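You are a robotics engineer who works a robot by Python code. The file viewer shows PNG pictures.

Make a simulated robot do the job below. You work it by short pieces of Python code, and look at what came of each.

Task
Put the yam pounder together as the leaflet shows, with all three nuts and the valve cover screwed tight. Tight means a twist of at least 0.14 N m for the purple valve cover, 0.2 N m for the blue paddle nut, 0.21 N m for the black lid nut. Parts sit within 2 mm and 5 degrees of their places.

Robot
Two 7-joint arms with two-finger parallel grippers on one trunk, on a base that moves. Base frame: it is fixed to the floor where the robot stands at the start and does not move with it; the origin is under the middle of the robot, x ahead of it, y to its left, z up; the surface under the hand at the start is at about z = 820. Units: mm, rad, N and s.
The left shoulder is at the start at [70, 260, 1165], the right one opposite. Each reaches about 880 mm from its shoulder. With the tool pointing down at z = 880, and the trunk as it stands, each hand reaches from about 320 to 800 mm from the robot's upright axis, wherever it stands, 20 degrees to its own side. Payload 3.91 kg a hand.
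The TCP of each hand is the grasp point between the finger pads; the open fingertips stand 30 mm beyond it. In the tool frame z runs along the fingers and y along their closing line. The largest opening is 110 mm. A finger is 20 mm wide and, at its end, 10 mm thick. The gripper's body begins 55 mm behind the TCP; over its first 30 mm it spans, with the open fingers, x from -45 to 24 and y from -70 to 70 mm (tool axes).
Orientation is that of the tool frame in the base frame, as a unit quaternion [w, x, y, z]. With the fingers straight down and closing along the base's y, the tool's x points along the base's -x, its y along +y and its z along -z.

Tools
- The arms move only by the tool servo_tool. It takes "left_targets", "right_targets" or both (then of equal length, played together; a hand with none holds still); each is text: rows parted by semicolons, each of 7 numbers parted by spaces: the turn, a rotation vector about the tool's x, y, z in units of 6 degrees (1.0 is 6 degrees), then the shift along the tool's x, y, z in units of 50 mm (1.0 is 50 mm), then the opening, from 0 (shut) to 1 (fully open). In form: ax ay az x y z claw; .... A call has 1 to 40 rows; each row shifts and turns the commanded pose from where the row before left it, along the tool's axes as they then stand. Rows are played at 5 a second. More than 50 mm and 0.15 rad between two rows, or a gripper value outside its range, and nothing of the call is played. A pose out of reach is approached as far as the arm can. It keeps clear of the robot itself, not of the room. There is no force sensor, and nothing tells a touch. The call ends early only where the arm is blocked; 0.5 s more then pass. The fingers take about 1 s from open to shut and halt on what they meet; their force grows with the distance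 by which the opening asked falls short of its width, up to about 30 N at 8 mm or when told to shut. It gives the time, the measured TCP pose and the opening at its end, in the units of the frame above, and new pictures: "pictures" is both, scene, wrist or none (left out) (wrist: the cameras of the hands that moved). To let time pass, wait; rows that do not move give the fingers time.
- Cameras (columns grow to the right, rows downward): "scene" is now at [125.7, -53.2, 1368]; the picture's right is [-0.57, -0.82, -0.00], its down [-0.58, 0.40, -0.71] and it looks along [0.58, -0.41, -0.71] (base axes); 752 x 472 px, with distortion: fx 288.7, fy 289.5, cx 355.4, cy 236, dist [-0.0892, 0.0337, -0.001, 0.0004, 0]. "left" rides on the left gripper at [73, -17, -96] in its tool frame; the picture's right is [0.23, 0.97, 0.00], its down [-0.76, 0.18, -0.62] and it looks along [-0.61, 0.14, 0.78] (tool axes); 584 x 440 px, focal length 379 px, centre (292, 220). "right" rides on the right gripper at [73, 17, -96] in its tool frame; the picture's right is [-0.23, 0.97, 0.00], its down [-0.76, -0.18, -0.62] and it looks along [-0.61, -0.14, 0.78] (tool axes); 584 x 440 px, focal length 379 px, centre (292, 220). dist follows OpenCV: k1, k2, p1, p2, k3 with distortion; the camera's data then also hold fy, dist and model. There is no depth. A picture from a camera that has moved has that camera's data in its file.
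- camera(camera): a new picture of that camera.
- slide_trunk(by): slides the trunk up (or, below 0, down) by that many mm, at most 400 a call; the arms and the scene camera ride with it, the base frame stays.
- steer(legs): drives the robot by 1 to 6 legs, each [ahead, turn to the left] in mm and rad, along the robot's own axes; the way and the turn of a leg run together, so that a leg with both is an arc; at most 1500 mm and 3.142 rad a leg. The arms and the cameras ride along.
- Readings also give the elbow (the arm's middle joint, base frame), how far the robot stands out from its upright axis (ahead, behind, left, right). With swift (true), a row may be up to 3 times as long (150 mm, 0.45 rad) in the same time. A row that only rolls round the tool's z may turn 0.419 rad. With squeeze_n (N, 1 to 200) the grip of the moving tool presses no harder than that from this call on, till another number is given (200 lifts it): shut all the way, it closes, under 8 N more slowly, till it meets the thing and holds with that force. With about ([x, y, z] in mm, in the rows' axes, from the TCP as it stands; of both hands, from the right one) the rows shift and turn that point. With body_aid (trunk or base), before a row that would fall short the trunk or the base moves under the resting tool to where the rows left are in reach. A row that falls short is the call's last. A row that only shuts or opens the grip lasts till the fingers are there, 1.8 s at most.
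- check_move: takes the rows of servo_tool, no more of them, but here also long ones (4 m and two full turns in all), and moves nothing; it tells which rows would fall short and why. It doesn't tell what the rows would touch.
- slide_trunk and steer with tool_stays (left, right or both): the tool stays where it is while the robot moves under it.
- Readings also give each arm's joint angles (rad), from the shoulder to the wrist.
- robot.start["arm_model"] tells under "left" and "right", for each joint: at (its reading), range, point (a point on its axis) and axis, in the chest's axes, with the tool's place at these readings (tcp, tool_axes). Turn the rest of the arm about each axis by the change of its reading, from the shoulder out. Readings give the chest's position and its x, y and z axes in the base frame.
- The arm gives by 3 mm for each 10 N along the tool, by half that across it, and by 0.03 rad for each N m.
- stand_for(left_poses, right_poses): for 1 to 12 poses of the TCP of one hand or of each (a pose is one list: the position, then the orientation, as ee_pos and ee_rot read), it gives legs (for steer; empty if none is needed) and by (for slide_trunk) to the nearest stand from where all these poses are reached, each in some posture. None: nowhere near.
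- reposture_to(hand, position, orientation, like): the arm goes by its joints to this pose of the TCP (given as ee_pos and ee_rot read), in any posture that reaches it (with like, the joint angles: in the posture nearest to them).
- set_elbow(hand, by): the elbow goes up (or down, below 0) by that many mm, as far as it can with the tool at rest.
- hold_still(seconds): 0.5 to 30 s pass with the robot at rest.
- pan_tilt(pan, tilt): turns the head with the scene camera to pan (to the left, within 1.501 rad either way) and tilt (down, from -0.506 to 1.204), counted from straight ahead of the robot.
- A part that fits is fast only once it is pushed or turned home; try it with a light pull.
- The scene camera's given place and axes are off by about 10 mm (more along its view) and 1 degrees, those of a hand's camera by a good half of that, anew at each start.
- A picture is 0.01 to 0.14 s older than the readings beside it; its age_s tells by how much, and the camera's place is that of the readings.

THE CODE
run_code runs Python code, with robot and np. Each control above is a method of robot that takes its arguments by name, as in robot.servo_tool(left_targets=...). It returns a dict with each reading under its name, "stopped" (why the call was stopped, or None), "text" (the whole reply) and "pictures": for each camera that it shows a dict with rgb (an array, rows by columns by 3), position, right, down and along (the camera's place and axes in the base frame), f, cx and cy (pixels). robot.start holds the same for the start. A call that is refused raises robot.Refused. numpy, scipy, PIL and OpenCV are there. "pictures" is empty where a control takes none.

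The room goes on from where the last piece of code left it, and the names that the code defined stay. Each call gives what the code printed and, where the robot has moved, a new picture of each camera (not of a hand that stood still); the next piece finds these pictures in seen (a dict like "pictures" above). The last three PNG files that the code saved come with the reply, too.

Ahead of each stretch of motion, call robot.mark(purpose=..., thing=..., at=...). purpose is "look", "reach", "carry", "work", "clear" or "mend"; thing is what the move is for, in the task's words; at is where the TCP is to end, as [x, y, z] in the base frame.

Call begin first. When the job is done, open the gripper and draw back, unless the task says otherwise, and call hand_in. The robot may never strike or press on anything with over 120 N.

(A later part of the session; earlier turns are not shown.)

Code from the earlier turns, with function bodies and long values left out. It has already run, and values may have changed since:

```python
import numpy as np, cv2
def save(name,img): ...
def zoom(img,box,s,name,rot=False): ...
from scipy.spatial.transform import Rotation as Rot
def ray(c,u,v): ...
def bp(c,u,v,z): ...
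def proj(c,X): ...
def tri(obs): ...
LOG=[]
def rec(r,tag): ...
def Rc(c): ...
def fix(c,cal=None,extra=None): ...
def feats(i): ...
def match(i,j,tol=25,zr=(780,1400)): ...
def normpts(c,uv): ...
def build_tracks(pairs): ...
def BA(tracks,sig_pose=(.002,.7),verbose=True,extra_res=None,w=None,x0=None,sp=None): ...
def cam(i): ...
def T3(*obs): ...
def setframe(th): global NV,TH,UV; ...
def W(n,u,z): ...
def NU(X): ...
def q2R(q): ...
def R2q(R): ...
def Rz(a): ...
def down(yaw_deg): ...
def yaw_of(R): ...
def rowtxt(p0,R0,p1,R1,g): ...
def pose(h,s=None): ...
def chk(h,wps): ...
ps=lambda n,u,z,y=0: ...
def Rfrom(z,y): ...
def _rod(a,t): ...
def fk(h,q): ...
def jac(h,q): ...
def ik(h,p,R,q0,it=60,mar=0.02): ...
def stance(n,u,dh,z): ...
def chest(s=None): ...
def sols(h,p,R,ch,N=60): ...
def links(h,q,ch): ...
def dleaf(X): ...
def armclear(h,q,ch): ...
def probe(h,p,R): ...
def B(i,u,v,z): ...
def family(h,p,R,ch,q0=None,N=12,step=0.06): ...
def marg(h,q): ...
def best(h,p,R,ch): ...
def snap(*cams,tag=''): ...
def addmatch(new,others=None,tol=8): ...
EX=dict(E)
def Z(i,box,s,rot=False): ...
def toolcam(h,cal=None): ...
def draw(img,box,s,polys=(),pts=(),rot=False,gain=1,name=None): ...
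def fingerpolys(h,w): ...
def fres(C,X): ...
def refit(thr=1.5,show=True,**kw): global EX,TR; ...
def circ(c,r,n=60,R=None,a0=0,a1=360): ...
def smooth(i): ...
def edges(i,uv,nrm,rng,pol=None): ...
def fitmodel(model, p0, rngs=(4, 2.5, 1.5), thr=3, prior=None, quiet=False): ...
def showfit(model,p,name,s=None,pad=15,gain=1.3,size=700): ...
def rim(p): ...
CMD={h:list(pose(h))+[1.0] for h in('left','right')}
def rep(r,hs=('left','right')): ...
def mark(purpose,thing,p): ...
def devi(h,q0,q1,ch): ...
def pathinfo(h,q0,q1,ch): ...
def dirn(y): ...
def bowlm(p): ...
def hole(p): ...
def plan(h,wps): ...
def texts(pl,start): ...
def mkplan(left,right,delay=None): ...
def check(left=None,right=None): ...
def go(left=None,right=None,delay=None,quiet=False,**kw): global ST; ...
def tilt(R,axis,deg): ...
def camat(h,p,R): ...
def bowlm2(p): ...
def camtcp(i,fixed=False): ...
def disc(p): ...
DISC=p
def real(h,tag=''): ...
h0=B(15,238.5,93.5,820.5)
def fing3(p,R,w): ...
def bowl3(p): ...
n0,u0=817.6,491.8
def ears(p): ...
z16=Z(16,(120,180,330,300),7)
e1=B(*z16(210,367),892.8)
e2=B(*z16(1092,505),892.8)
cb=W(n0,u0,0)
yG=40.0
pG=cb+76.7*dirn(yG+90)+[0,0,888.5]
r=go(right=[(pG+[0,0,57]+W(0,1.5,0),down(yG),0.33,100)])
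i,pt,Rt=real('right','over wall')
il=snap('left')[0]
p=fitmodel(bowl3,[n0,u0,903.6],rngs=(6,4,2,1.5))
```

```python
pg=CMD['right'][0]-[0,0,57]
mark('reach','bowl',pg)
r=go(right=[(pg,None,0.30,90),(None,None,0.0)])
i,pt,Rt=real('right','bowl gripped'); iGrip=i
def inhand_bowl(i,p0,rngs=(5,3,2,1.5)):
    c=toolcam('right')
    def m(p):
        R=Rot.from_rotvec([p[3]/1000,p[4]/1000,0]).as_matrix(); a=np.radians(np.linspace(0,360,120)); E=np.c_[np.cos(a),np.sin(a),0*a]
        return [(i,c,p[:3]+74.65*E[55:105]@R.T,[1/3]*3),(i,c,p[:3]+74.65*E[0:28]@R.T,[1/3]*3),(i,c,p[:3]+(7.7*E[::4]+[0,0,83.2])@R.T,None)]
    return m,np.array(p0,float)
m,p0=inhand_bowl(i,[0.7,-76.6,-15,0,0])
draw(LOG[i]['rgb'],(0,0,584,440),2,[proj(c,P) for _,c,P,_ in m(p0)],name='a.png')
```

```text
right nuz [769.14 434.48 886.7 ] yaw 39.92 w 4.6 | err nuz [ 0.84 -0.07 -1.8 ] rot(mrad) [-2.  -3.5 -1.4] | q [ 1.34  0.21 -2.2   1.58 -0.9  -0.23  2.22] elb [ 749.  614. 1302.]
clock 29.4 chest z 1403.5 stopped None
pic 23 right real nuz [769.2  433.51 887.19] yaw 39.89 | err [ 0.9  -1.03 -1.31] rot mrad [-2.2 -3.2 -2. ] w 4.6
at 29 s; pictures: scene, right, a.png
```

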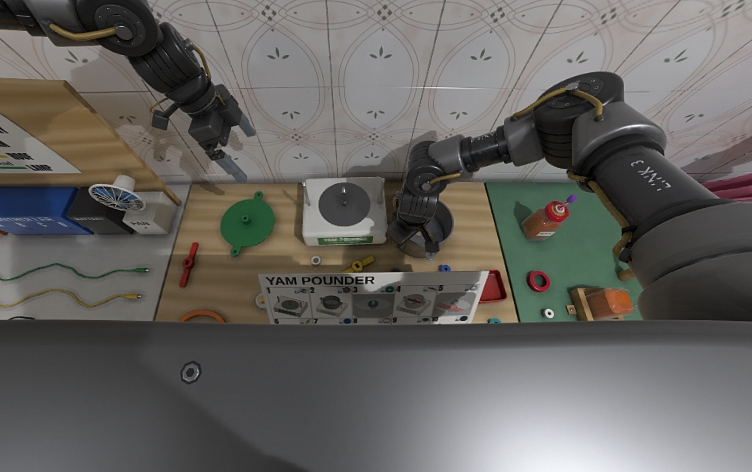

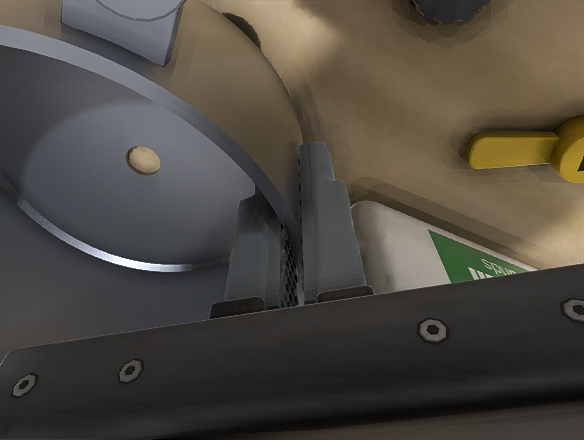

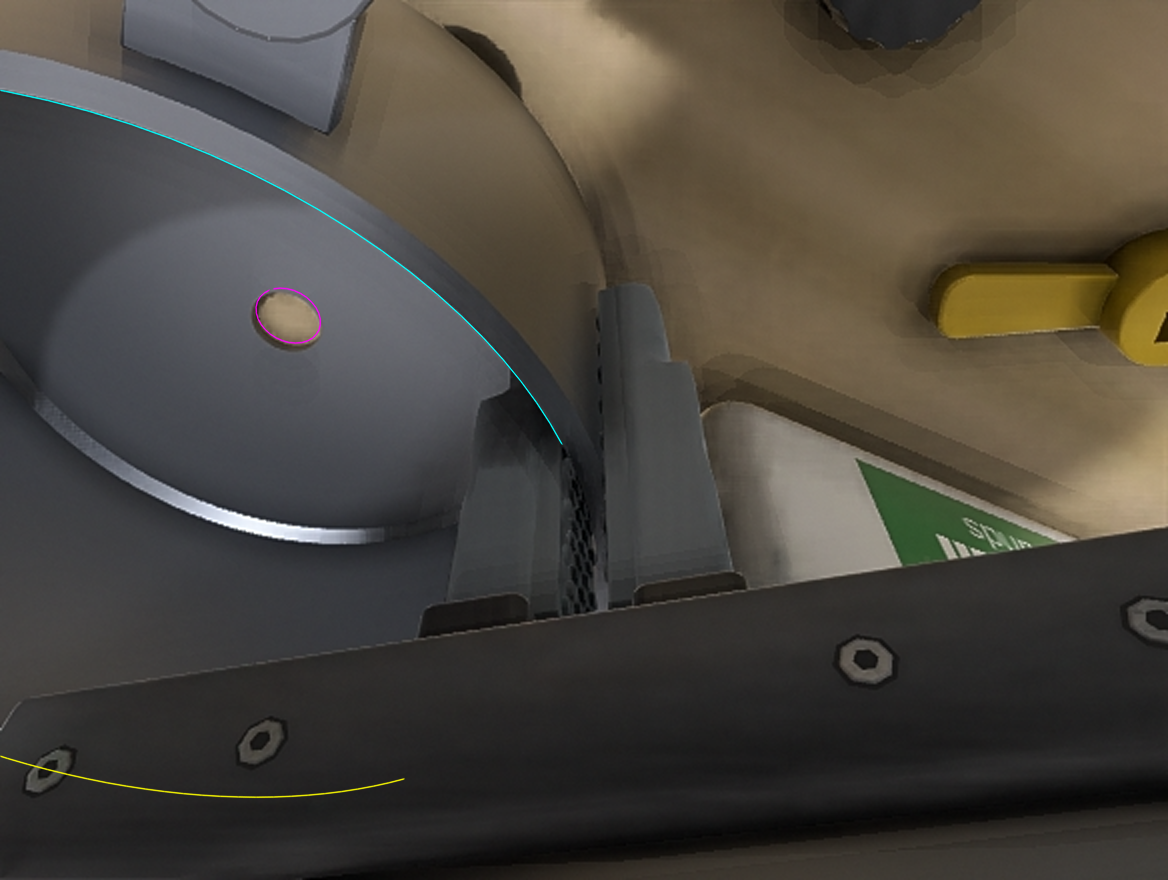

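```python
SH=np.array([873.45,276.35]); YB=0.9   # shaft place; yaw of the base
yT=40+90+YB-1.7
def tcp_for(center,R,off): return center-R@np.array(off,float)
offB=np.array([0.7,-76.6,0])
Rt_=down(yT); pT=tcp_for(W(*SH,0),Rt_,offB)
p0=CMD['right'][0].copy()
wps=[(p0+[0,0,30],None,0,80),(np.r_[p0[:2],1088],None,0,200),(np.r_[pT[:2],1090],Rt_,0,150,0.12),(np.r_[pT[:2],1056],Rt_,0,80)]
print(check(right=wps))
mark('carry','bowl',wps[-1][0])
r=go(right=wps)
i,pt,Rt=real('right','bowl hover'); il,isc=snap('left','scene')
zoom(LOG[il]['rgb'],(130,100,420,320),5,'a.png')
m,p0_=inhand_bowl(i,[0.7,-76.6,-15.8,0,0])
draw(LOG[i]['rgb'],(0,0,400,300),3,[proj(c,P) for _,c,P,_ in m(p0_)[1:]],name='b.png')
```

```text
every row is in reach
right nuz [ 815.13  322.82 1057.7 ] yaw 129.05 w 4.7 | err nuz [ 1.48 -1.4   1.7 ] rot(mrad) [-6.5  8.6 -2.5] | q [ 1.75 -0.06 -2.17  1.61 -0.96  0.15  0.96] elb [ 764.  515. 1449.]
clock 34.6 chest z 1403.0 stopped None
pic 24 right real nuz [ 814.79  322.75 1056.65] yaw 128.95 | err [ 1.15 -1.47  0.65] rot mrad [-6.   7.  -4.3] w 4.7
at 35 s; pictures: scene, right, a.png, b.png
```

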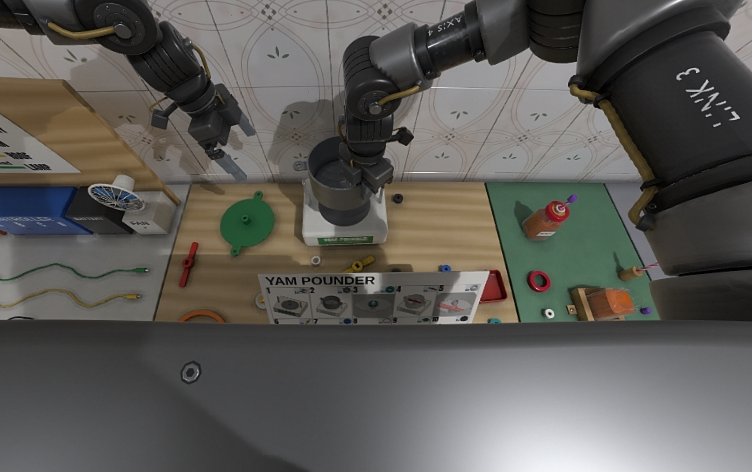

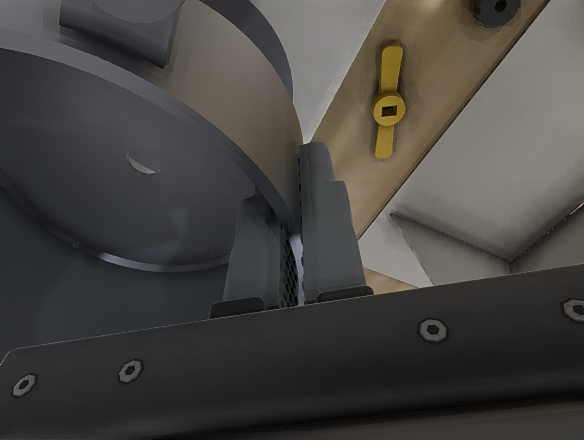

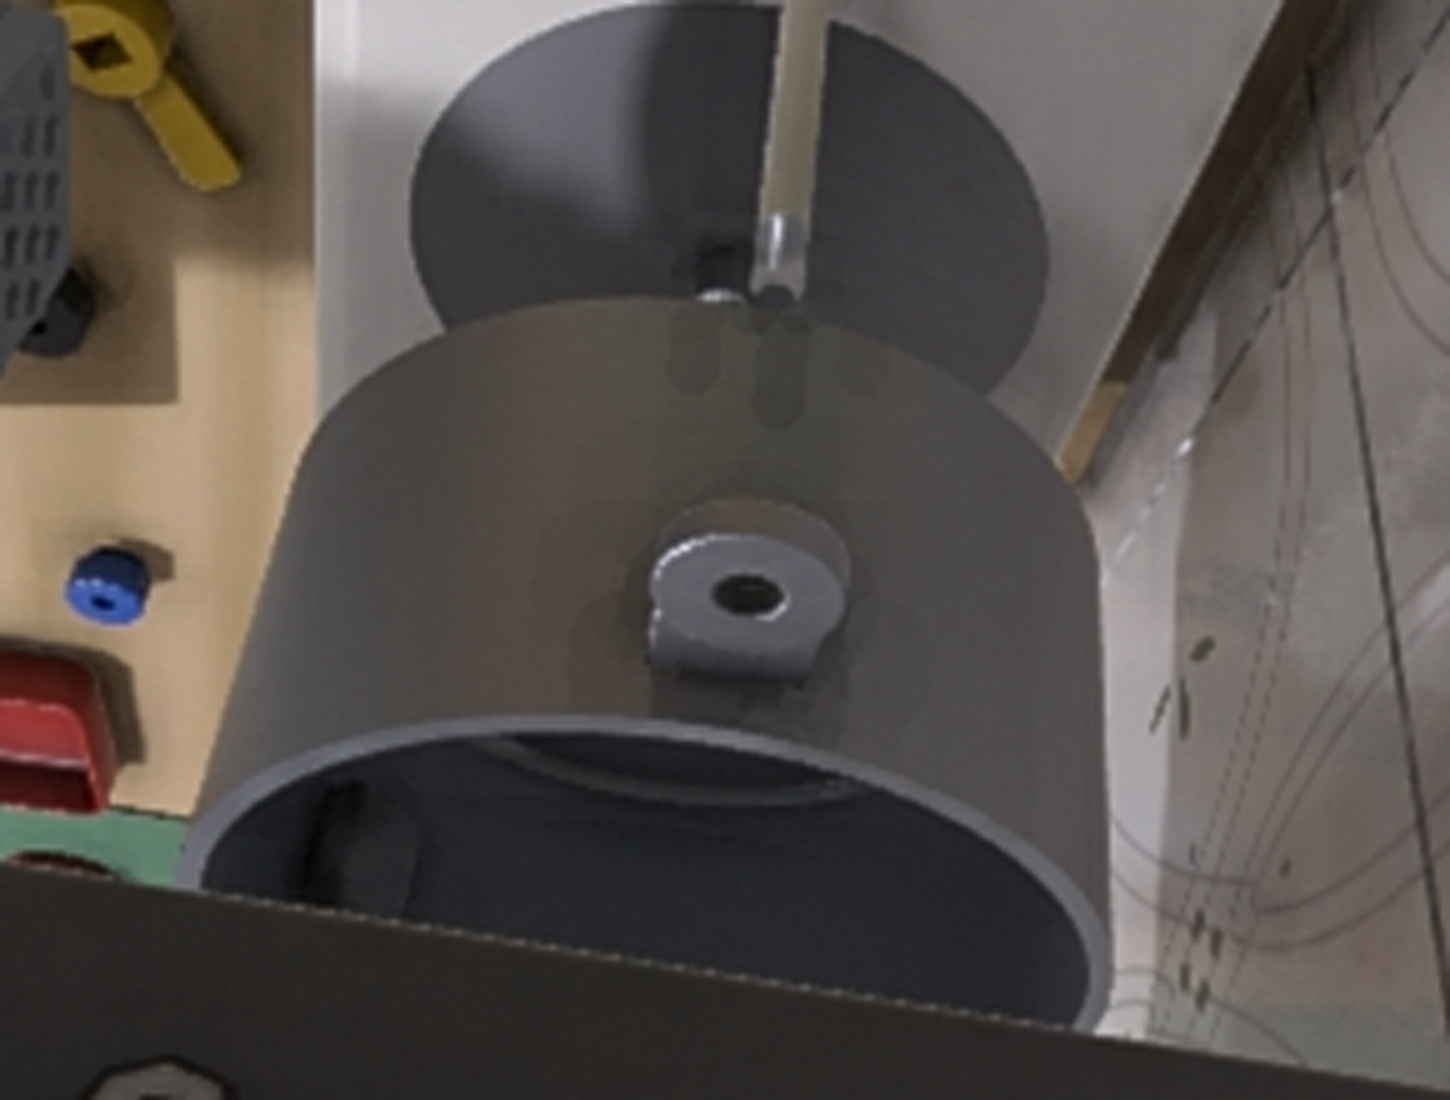

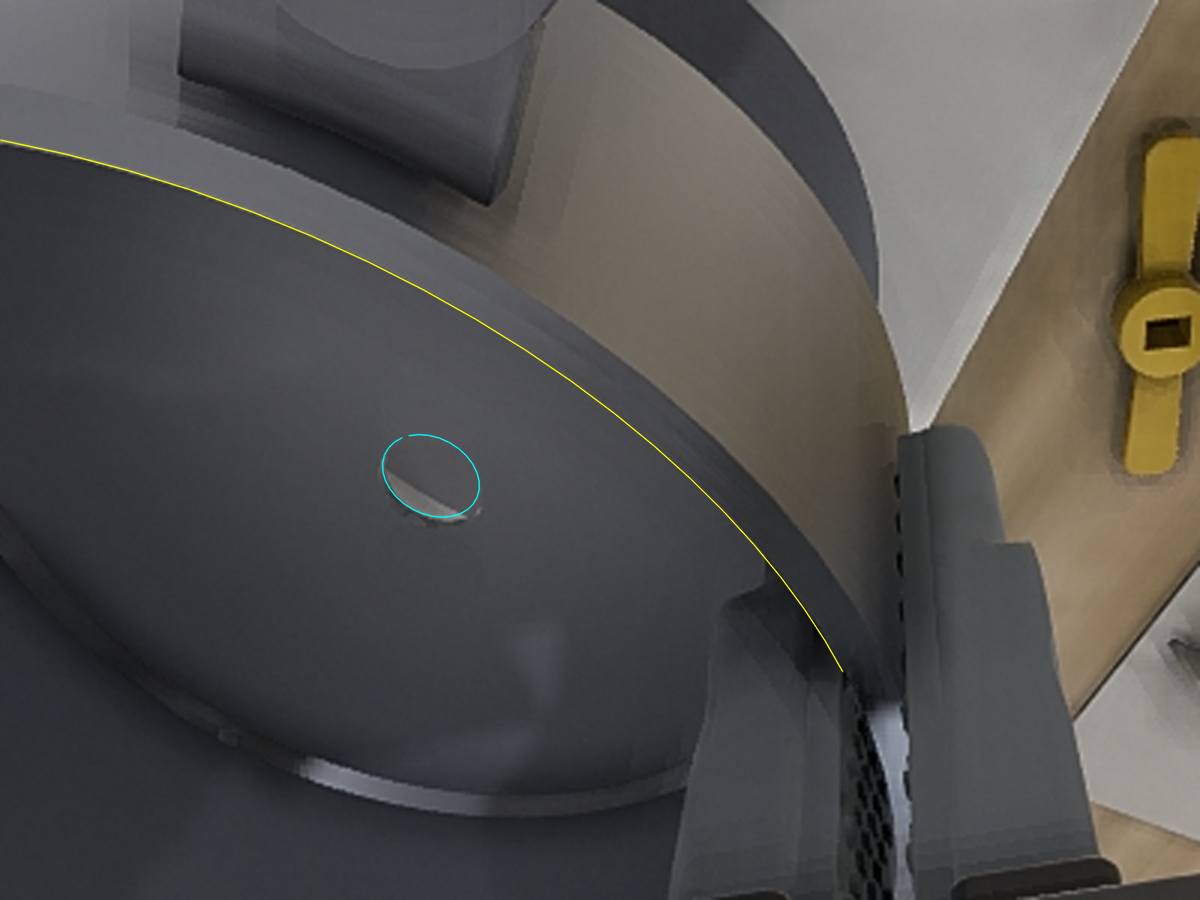

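```python
PS=[.0015]*3+[.7]*3
def camx(i,e): return fix(LOG[i],extra=np.array(e)*[.001,.001,.001,1,1,1])
def vline(n,u,r,z0,z1,c,k=16):
    # the two silhouette lines of an upright cylinder
    P=W(n,u,0); d=P-np.r_[c['position'][:2],0]; D=np.linalg.norm(d); d/=D; t=np.array([-d[1],d[0],0]); s=r/D
    return [P+sg*r*np.sqrt(1-s*s)*t-r*s*d+np.linspace(z0,z1,k)[:,None]*[0,0,1] for sg in(1,-1)]
# studs in picture 12, 8, 9 and 10
def studm(p):
    y,L,r=p; out=[]
    for j,sides in((12,(1,-1)),(8,(1,-1)),(9,(-1,)),(5,(1,-1))):
        for s in sides:
            X=NU(W(*SH,0)+s*L*dirn(y+90))
            out+=[(j,cam(j),P,None) for P in vline(X[0],X[1],r,915,985,cam(j))]
    return out
p=fitmodel(studm,[0.95,97.7,4],rngs=(2,1.5,1.2)); showfit(studm,p,'a.png',size=600); YB,LS,RS=p
STL=NU(W(*SH,0)+LS*dirn(YB+90))[:2]; STR=NU(W(*SH,0)-LS*dirn(YB+90))[:2]; print(STL,STR)
def reg(i,marks,rngs=(3,2,1.5),name=None):
    m=lambda e:[(i,camx(i,e),P,None) for P in marks(camx(i,e))]
    e=fitmodel(m,np.zeros(6),rngs=rngs,prior=[1.5]*3+[.7]*3,quiet=True); print('reg',i,e[:3],NU(e[3:]))
    EX[i]=e*[.001,.001,.001,1,1,1]
    if name: showfit(m,e,name)
DC=W(*SH,DISC[2])
reg(il,lambda c:[circ(DC,DISC[3],60,a0=170,a1=380)]+vline(*STL,RS,915,985,c))
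def bowlfit(p):
    n,u,zr,y,a,b=p; R=Rot.from_rotvec((a*NV+b*UV)/1000).as_matrix(); C=W(n,u,zr); out=[]
    at=lambda d:C+R@np.array(d)
    c=cam(il)
    out.append((il,c,circ(C,74.65,60,R,185,375),[1/3]*3)); out.append((il,c,circ(C,78.74,60,R,185,375),None))
    out.append((il,c,circ(at([0,0,-85]),78.74,40,R,215,325),None))
    out.append((il,c,circ(at(LS*dirn(y+90)+[0,0,-9]),5.2,30,R),None))
    c=cam(isc)
    out.append((isc,c,circ(C,74.65,50,R,170,360),[1/3]*3))
    c=cam(i)
    out.append((i,c,circ(C,74.65,40,R,85,135),[1/3]*3)); out.append((i,c,circ(C,78.74,40,R,85,135),None))
    return out
Cb=NU(pt+Rt@[0.7,-76.6,-15.8]); print('by the hand',Cb)
p=fitmodel(bowlfit,[*Cb,YB,0,0],rngs=(4,2.5,1.5),prior=[3,3,3,2,8,8]); showfit(bowlfit,p,'b.png')
```

```text
fit [ 1.15 97.72  4.  ] n 211 med 0.14 sd [0.03 0.06 0.04]
[871.48 178.65] [875.42 374.05]
reg 25 [-0.37 -0.96 -0.82] [ 0.37  0.57 -0.52]
by the hand [ 874.69  275.04 1072.59]
fit [ 874.67  276.29 1073.03    1.29  -30.73    7.89] n 280 med 0.23 sd [0.05 0.05 0.04 0.08 0.94 1.16]
at 35 s; pictures: a.png, b.png
```

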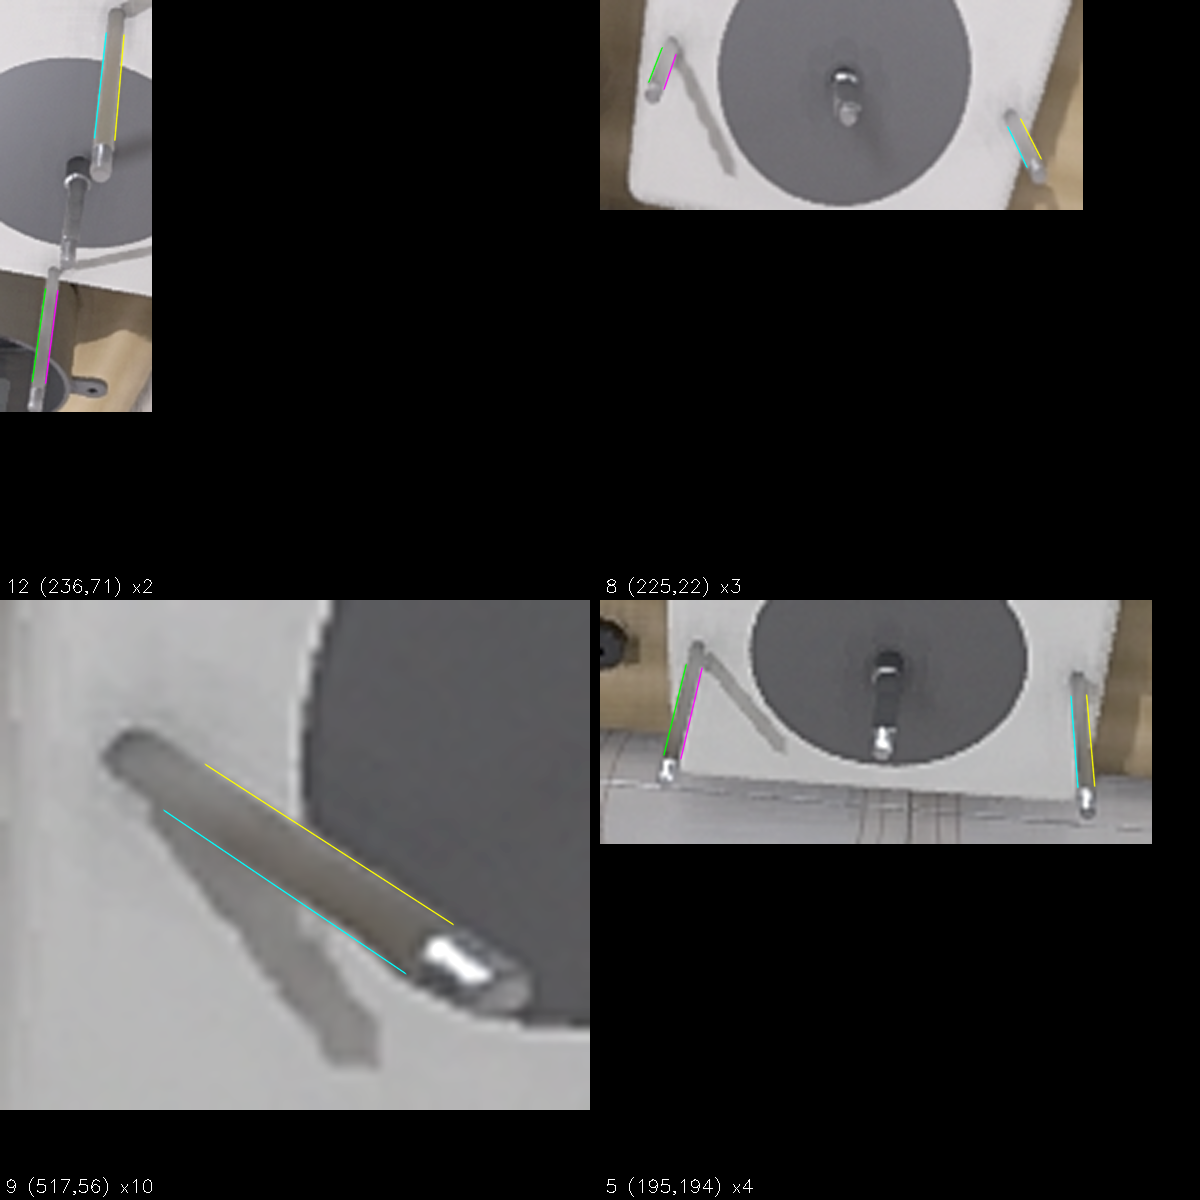

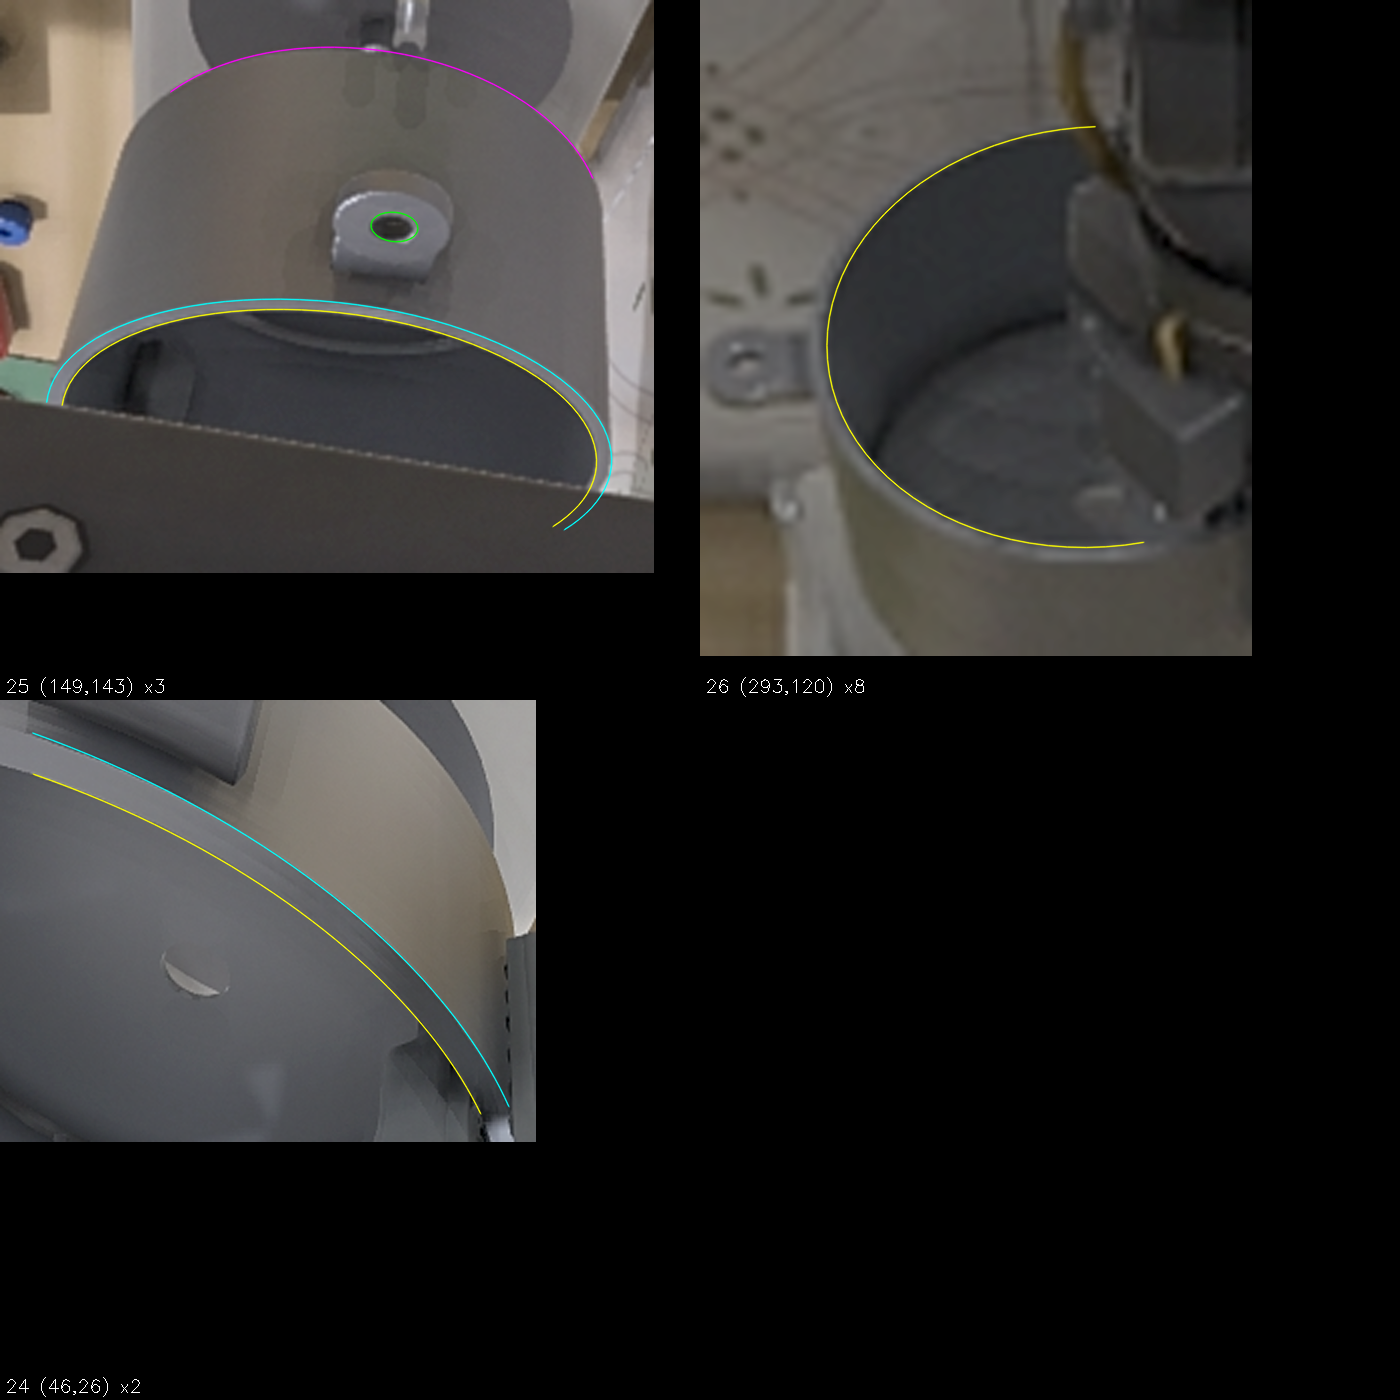

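```python
def nudge(h,dn=0,du=0,dz=0,dyaw=0,tn=0,tu=0,about=None):
    p,R,g=CMD[h]; Q=Rot.from_rotvec((tn*NV+tu*UV)/1000+[0,0,np.radians(dyaw)]).as_matrix()
    a=p if about is None else np.array(about)
    return a+Q@(p-a)+W(dn,du,dz),Q@R
p1,R1=nudge('right',-1.6,0.4,-8,-0.1,4,-5,about=W(874.7,275.5,990))
mark('carry','bowl',p1+[0,0,-18])
r=go(right=[(p1,R1,0,40),(p1+[0,0,-18],None,0,35)])
i,pt,Rt=real('right','bowl on tip'); il,isc=snap('left','scene')
reg(il,lambda c:[circ(DC,DISC[3],30,a0=225,a1=330)]+vline(*STL,RS,915,985,c))
def bowlfit(p):
    n,u,zr,y,a,b=p; R=Rot.from_rotvec((a*NV+b*UV)/1000).as_matrix(); C=W(n,u,zr); out=[]
    at=lambda d:C+R@np.array(d)
    c=cam(il)
    out.append((il,c,circ(C,74.65,60,R,185,365),[1/3]*3)); out.append((il,c,circ(C,78.74,60,R,185,365),None))
    out.append((il,c,circ(at(LS*dirn(y+90)+[0,0,-9]),5.2,30,R),None))
    c=cam(isc)
    out.append((isc,c,circ(C,74.65,50,R,170,340),[1/3]*3))
    c=cam(i)
    out.append((i,c,circ(C,74.65,40,R,85,135),[1/3]*3))
    return out
Cb=NU(pt+Rt@[0.7,-76.6,-15.8]); print('by the hand',Cb,NU(pt+Rt@[0.7,-76.6,69]))
p=fitmodel(bowlfit,[*Cb,YB,0,0],rngs=(4,2.5,1.5),prior=[3,3,3,2,2,2]); showfit(bowlfit,p,'b.png')
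draw(LOG[i]['rgb'],(103,120,183,200),10,[proj(cam(i),circ(W(*SH,972.5),4.5))],gain=1.8,name='a.png')
```

```text
right nuz [ 812.7   324.03 1030.3 ] yaw 128.96 w 4.7 | err nuz [ 0.4  -0.75  0.19] rot(mrad) [-1.   1.7 -2.4] | q [ 1.69 -0.06 -2.19  1.58 -0.94  0.12  0.93] elb [ 765.  516. 1427.]
clock 36.0 chest z 1403.0 stopped None
pic 27 right real nuz [ 811.72  323.51 1030.62] yaw 128.94 | err [-0.57 -1.27  0.51] rot mrad [-1.6  0.6 -2.8] w 4.7
reg 28 [-0.57 -0.78 -0.71] [ 0.39  0.35 -0.08]
by the hand [ 871.81  275.95 1046.27] [871.43 275.75 961.47]
fit [ 871.98  276.66 1047.08    1.96   -4.41  -11.93] n 216 med 0.13 sd [0.06 0.11 0.06 0.07 1.99 1.24]
at 36 s; pictures: scene, right, b.png, a.png
```

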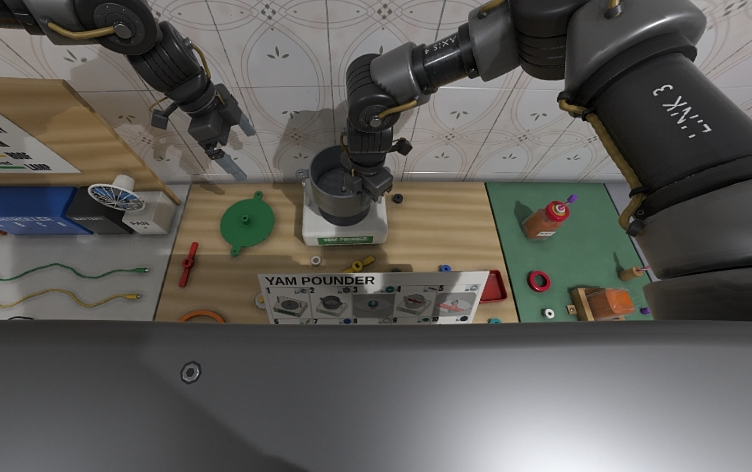

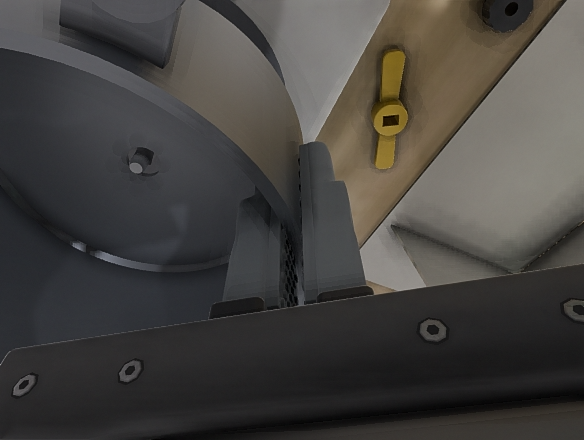

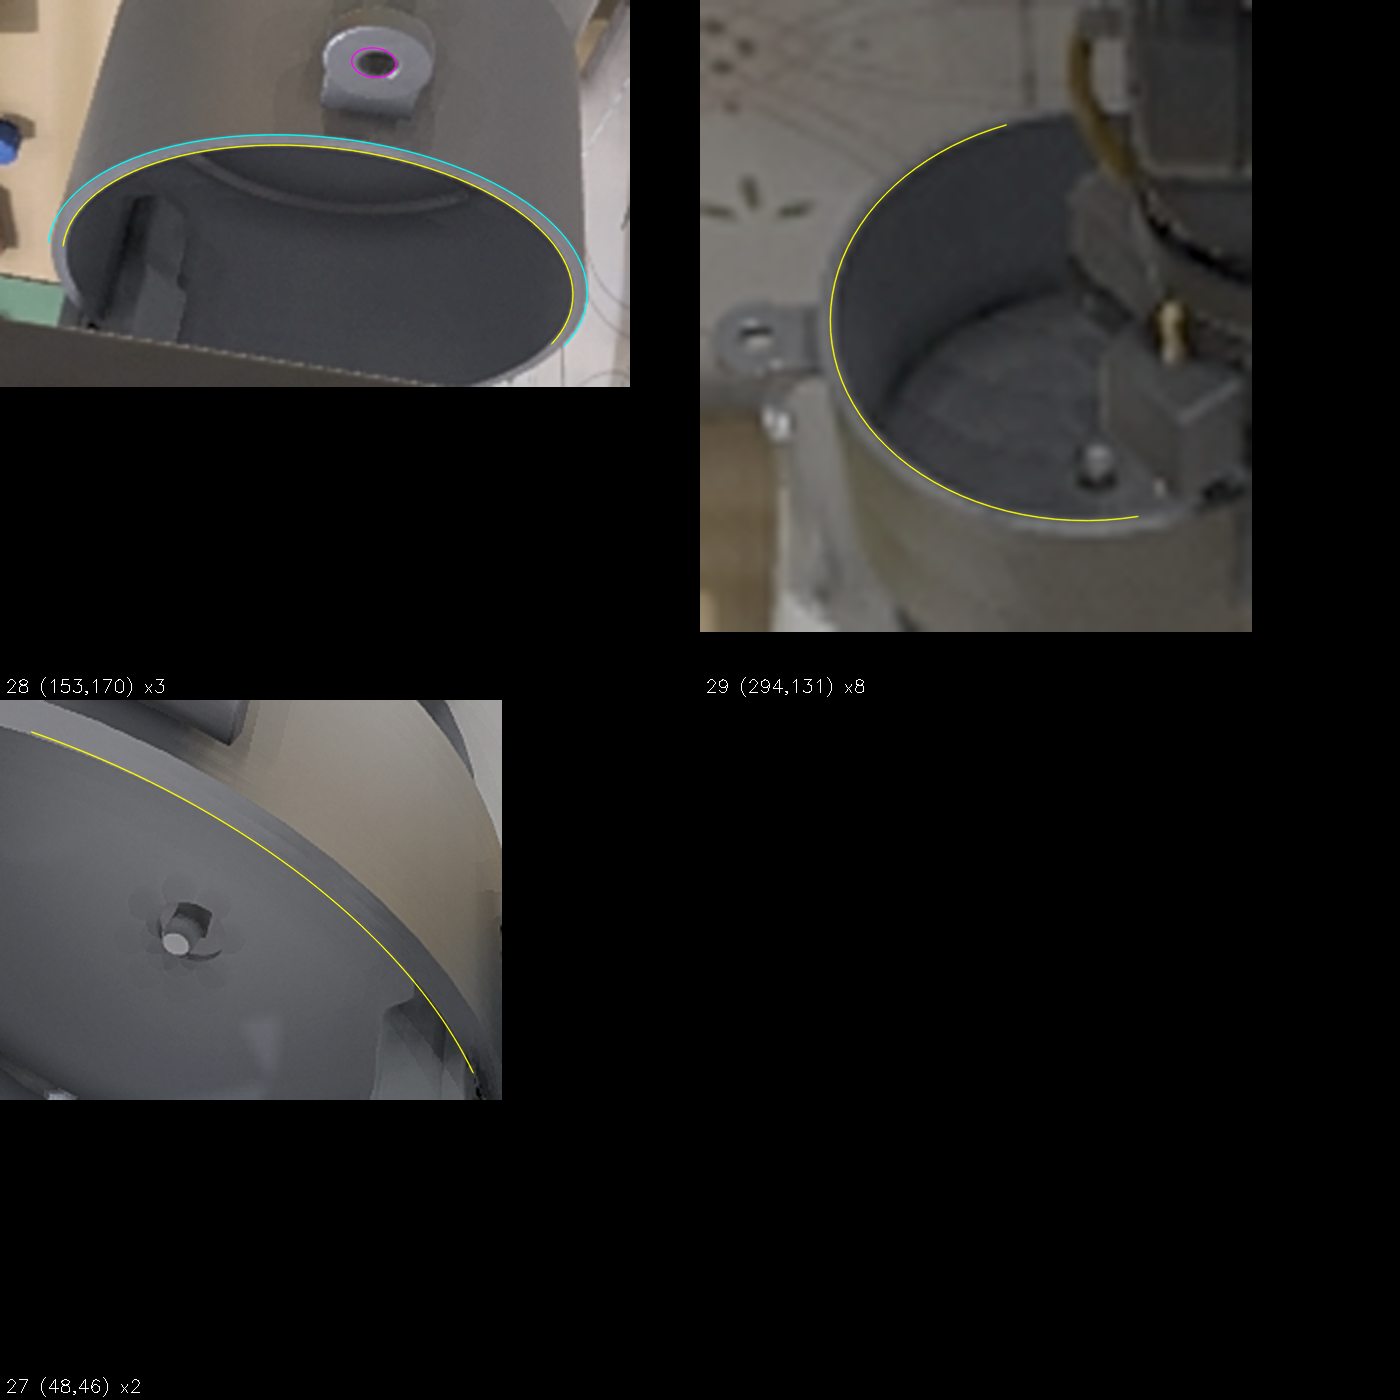

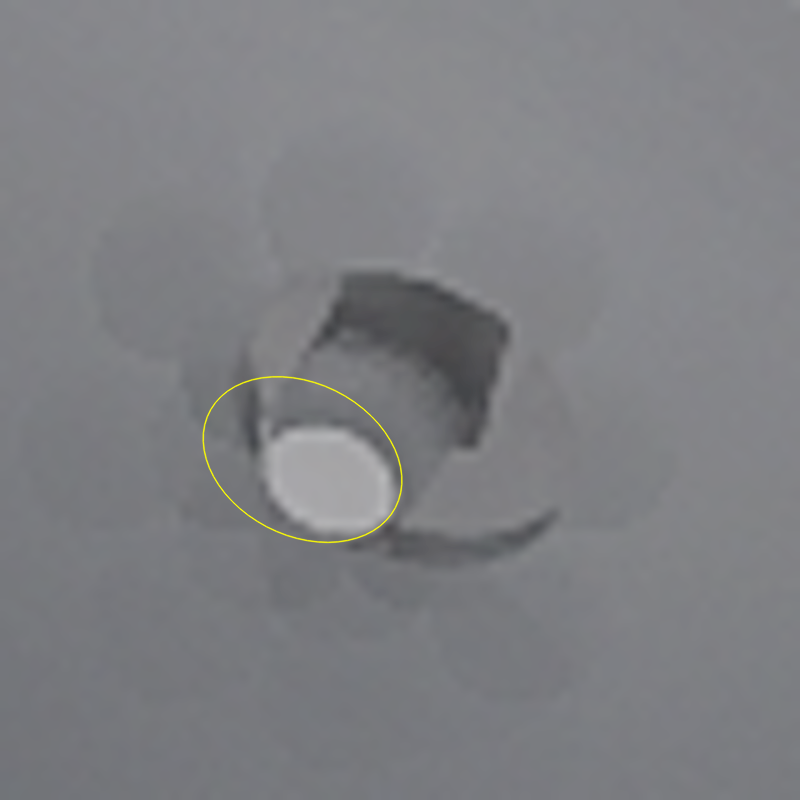

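```python
tcR=toolcam('right')
def tcirc(c,r,n=40,a0=0,a1=360):
    a=np.radians(np.linspace(a0,a1,n)); return np.array(c,float)+r*np.c_[np.cos(a),np.sin(a),0*a]
ph=fitmodel(lambda p:[(iGrip,tcR,tcirc([p[0],p[1],66],p[2]),None)],[0.7,-76.6,8],rngs=(3,2,1.5))
showfit(lambda p:[(iGrip,tcR,tcirc([p[0],p[1],66],p[2]),None),(24,tcR,tcirc([p[0],p[1],66],p[2]),None),(i,tcR,tcirc([p[0],p[1],66],p[2]),None)],ph,'a.png',size=500,gain=1.8)
for z in(57,58,59):
    X=bp(tcR,103+330.5/10-.5,120+480.5/10-.5,z); print(z,X,'shaft - hole (n,u)',NU(Rt@(X-[ph[0],ph[1],z])))
```

```text
fit [  0.18 -76.71   8.2 ] n 39 med 0.09 sd [0.04 0.04 0.03]
57 [  1.86 -76.54  57.  ] shaft - hole (n,u) [ 0.92  1.4  -0.01]
58 [  1.37 -77.14  58.  ] shaft - hole (n,u) [ 1.08  0.65 -0.01]
59 [  0.89 -77.74  59.  ] shaft - hole (n,u) [ 1.24 -0.1  -0.01]
at 36 s; pictures: a.png
```

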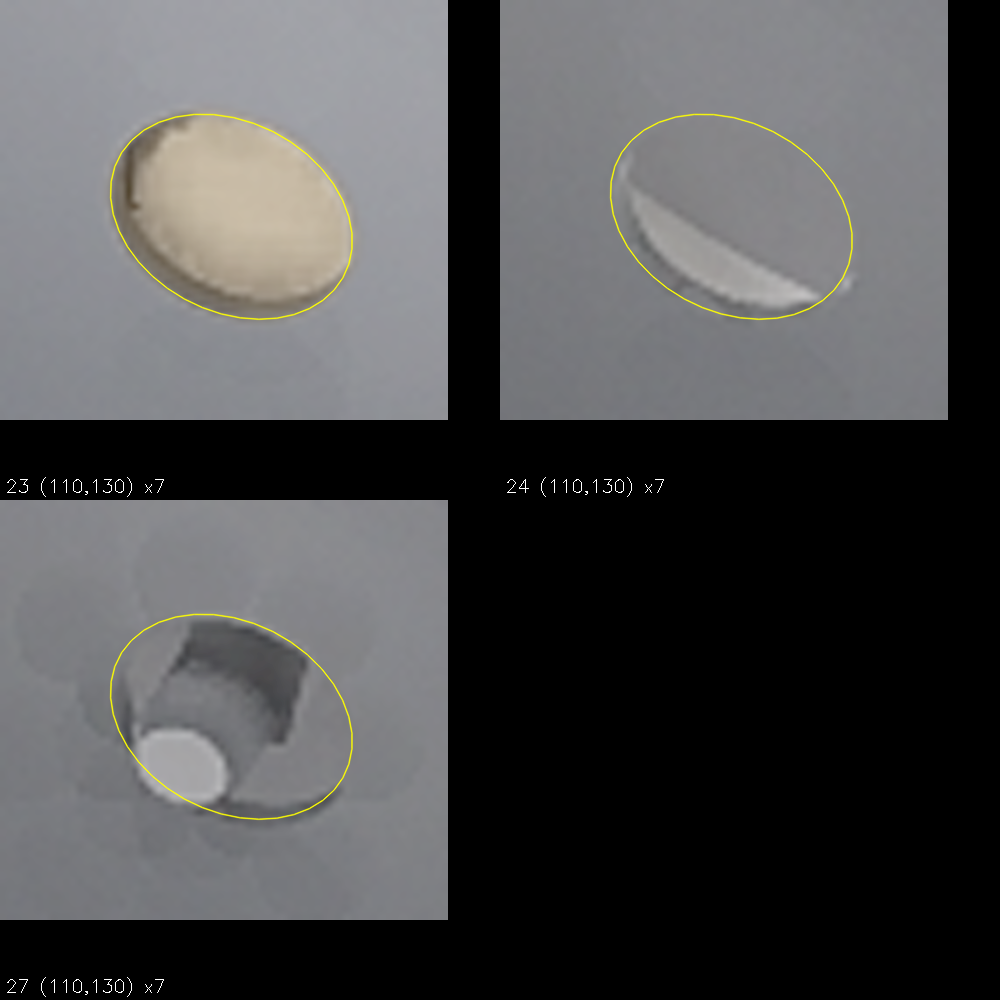

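```python
p1,R1=nudge('right',1.1,0.4,-3,-0.4,about=W(*SH,965))
mark('carry','bowl',p1+[0,0,-19])
r=go(right=[(p1,R1,0,15),(p1+[0,0,-19],None,0,25)])
i,pt,Rt=real('right','ears above studs'); il,isc=snap('left','scene')
reg(il,lambda c:vline(*STL,RS,915,975,c))
Cb=NU(pt+Rt@[0.2,-76.7,-15.8]); print('by the hand',Cb)
p=fitmodel(bowlfit,[*Cb,YB,0,0],rngs=(4,2.5,1.5),prior=[3,3,3,2,1,1])
c=cam(il); uv=proj(c,W(*STL,1005))[0].astype(int)
draw(LOG[il]['rgb'],(uv[0]-50,uv[1]-50,uv[0]+50,uv[1]+50),9,[proj(c,P) for P in vline(*STL,RS,915,p[2]-9,c)]+[proj(c,circ(W(*STL,p[2]-9),5.2))],gain=1.3,name='a.png')
draw(LOG[i]['rgb'],(70,110,190,230),7,[proj(tcR,tcirc([ph[0],ph[1],66],8.2))],gain=1.8,name='b.png')
```

```text
right nuz [ 813.18  325.66 1008.  ] yaw 128.55 w 4.7 | err nuz [ 0.13  0.91 -0.11] rot(mrad) [-2.4 -0.8 -2.6] | q [ 1.65 -0.07 -2.23  1.53 -0.91  0.11  0.92] elb [ 766.  508. 1411.]
clock 37.7 chest z 1404.2 stopped None
pic 30 right real nuz [ 812.58  323.89 1008.85] yaw 128.51 | err [-0.48 -0.86  0.74] rot mrad [-2.1 -4.2 -3.2] w 4.7
reg 31 [-0.44 -0.64  0.15] [0.2  0.25 0.  ]
by the hand [ 872.86  276.31 1024.19]
fit [ 873.77  276.41 1024.      1.55   -0.83  -17.29] n 208 med 0.12 sd [0.06 0.07 0.05 0.07 1.34 1.26]
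at 38 s; pictures: scene, right, a.png, b.png
```

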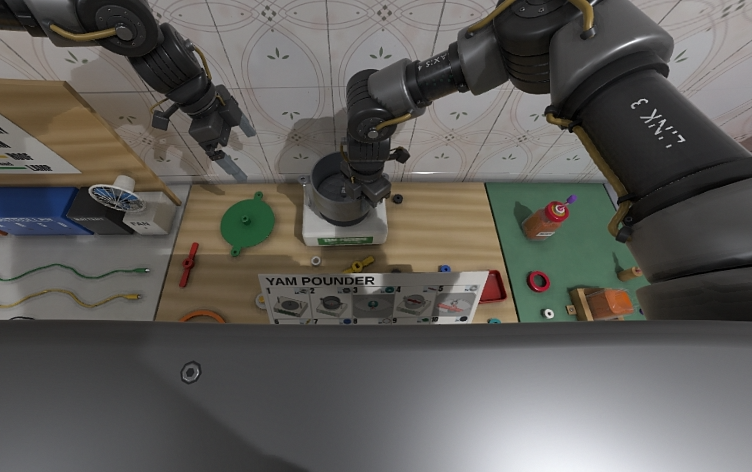

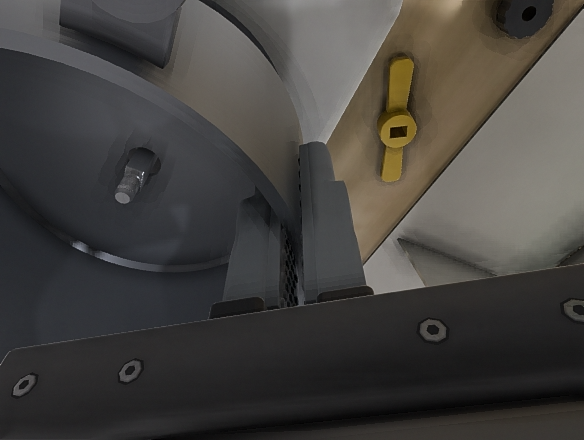

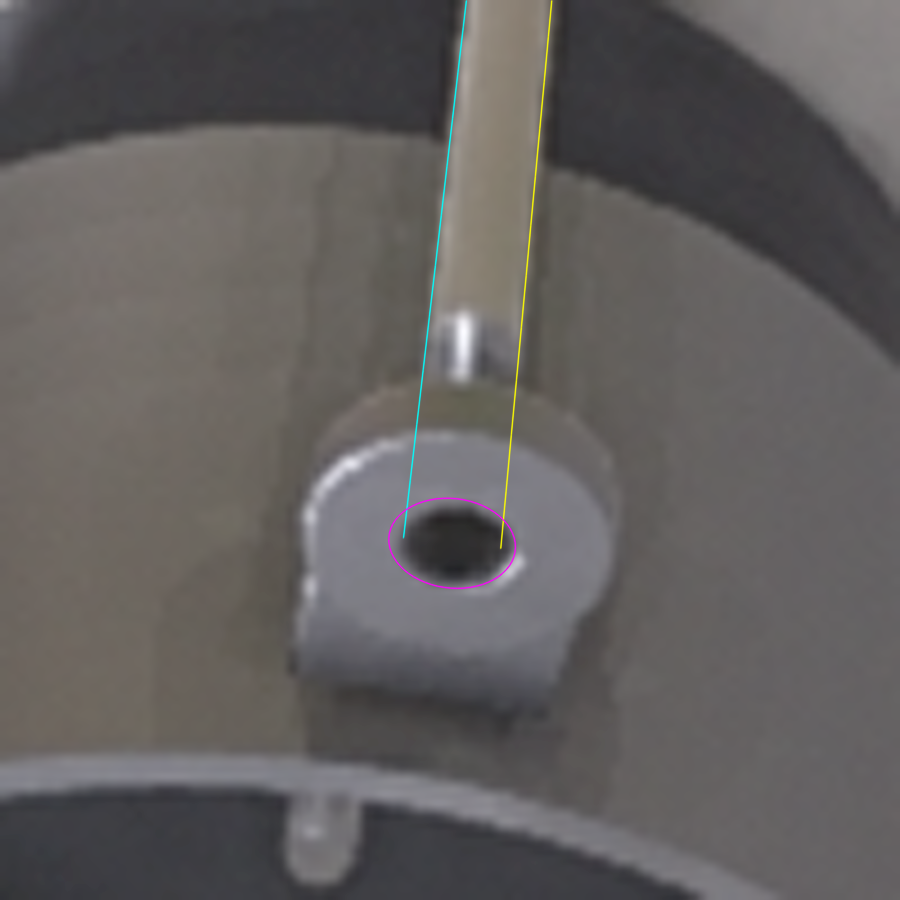

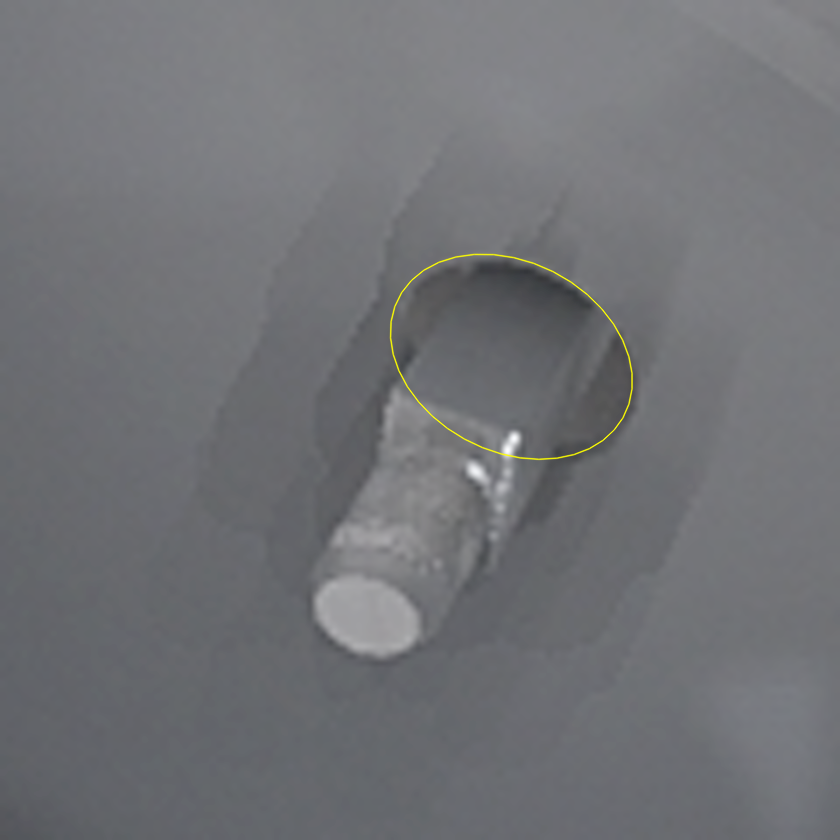

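```python
def setz(h,z): p=CMD[h][0].copy(); p[2]=z; return p
mark('carry','bowl',setz('right',968))
for z in(992,968):
    r=go(right=[(setz('right',z),None,0,30)])
    i,pt,Rt=real('right','bowl down %d'%z)
    if pt[2]-z>2.5: print('held up'); break
il,isc=snap('left','scene')
reg(il,lambda c:vline(*STL,RS,915,950,c))
Cb=NU(pt+Rt@[0.2,-76.7,-15.8]); print('by the hand',Cb)
p=fitmodel(bowlfit,[*Cb,YB,0,0],rngs=(4,2.5,1.5),prior=[3,3,3,2,1,1])
zoom(LOG[il]['rgb'],(150,60,400,300),4,'a.png')
draw(LOG[i]['rgb'],(60,110,200,270),6,[proj(tcR,tcirc([ph[0],ph[1],66],8.2))],gain=1.8,name='b.png')
```

```text
right nuz [812.84 324.72 991.4 ] yaw 128.39 w 4.7 | err nuz [-0.21 -0.03 -0.6 ] rot(mrad) [-0.5 -0.3 -5.4] | q [ 1.61 -0.08 -2.24  1.51 -0.9   0.09  0.91] elb [ 765.  510. 1401.]
clock 38.9 chest z 1404.2 stopped None
pic 33 right real nuz [813.1  324.46 991.55] yaw 128.37 | err [ 0.05 -0.3  -0.45] rot mrad [-1.  -0.8 -5.7] w 4.7
right nuz [812.6  325.23 968.2 ] yaw 128.48 w 4.7 | err nuz [-0.45  0.48  0.2 ] rot(mrad) [ 0.9  2.2 -3.8] | q [ 1.54 -0.08 -2.23  1.45 -0.91  0.05  0.86] elb [ 763.  508. 1376.]
clock 40.1 chest z 1405.2 stopped None
pic 34 right real nuz [812.17 324.24 967.36] yaw 128.42 | err [-0.88 -0.51 -0.64] rot mrad [-1.2  2.1 -4.8] w 4.7
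reg 35 [-0.44 -0.4   0.21] [0.27 0.26 0.  ]
by the hand [872.43 276.78 983.13]
fit [873.25 277.32 984.18   1.05  13.51  -5.4 ] n 214 med 0.15 sd [0.06 0.11 0.06 0.11 2.31 1.56]
at 40 s; pictures: scene, right, a.png, b.png
```

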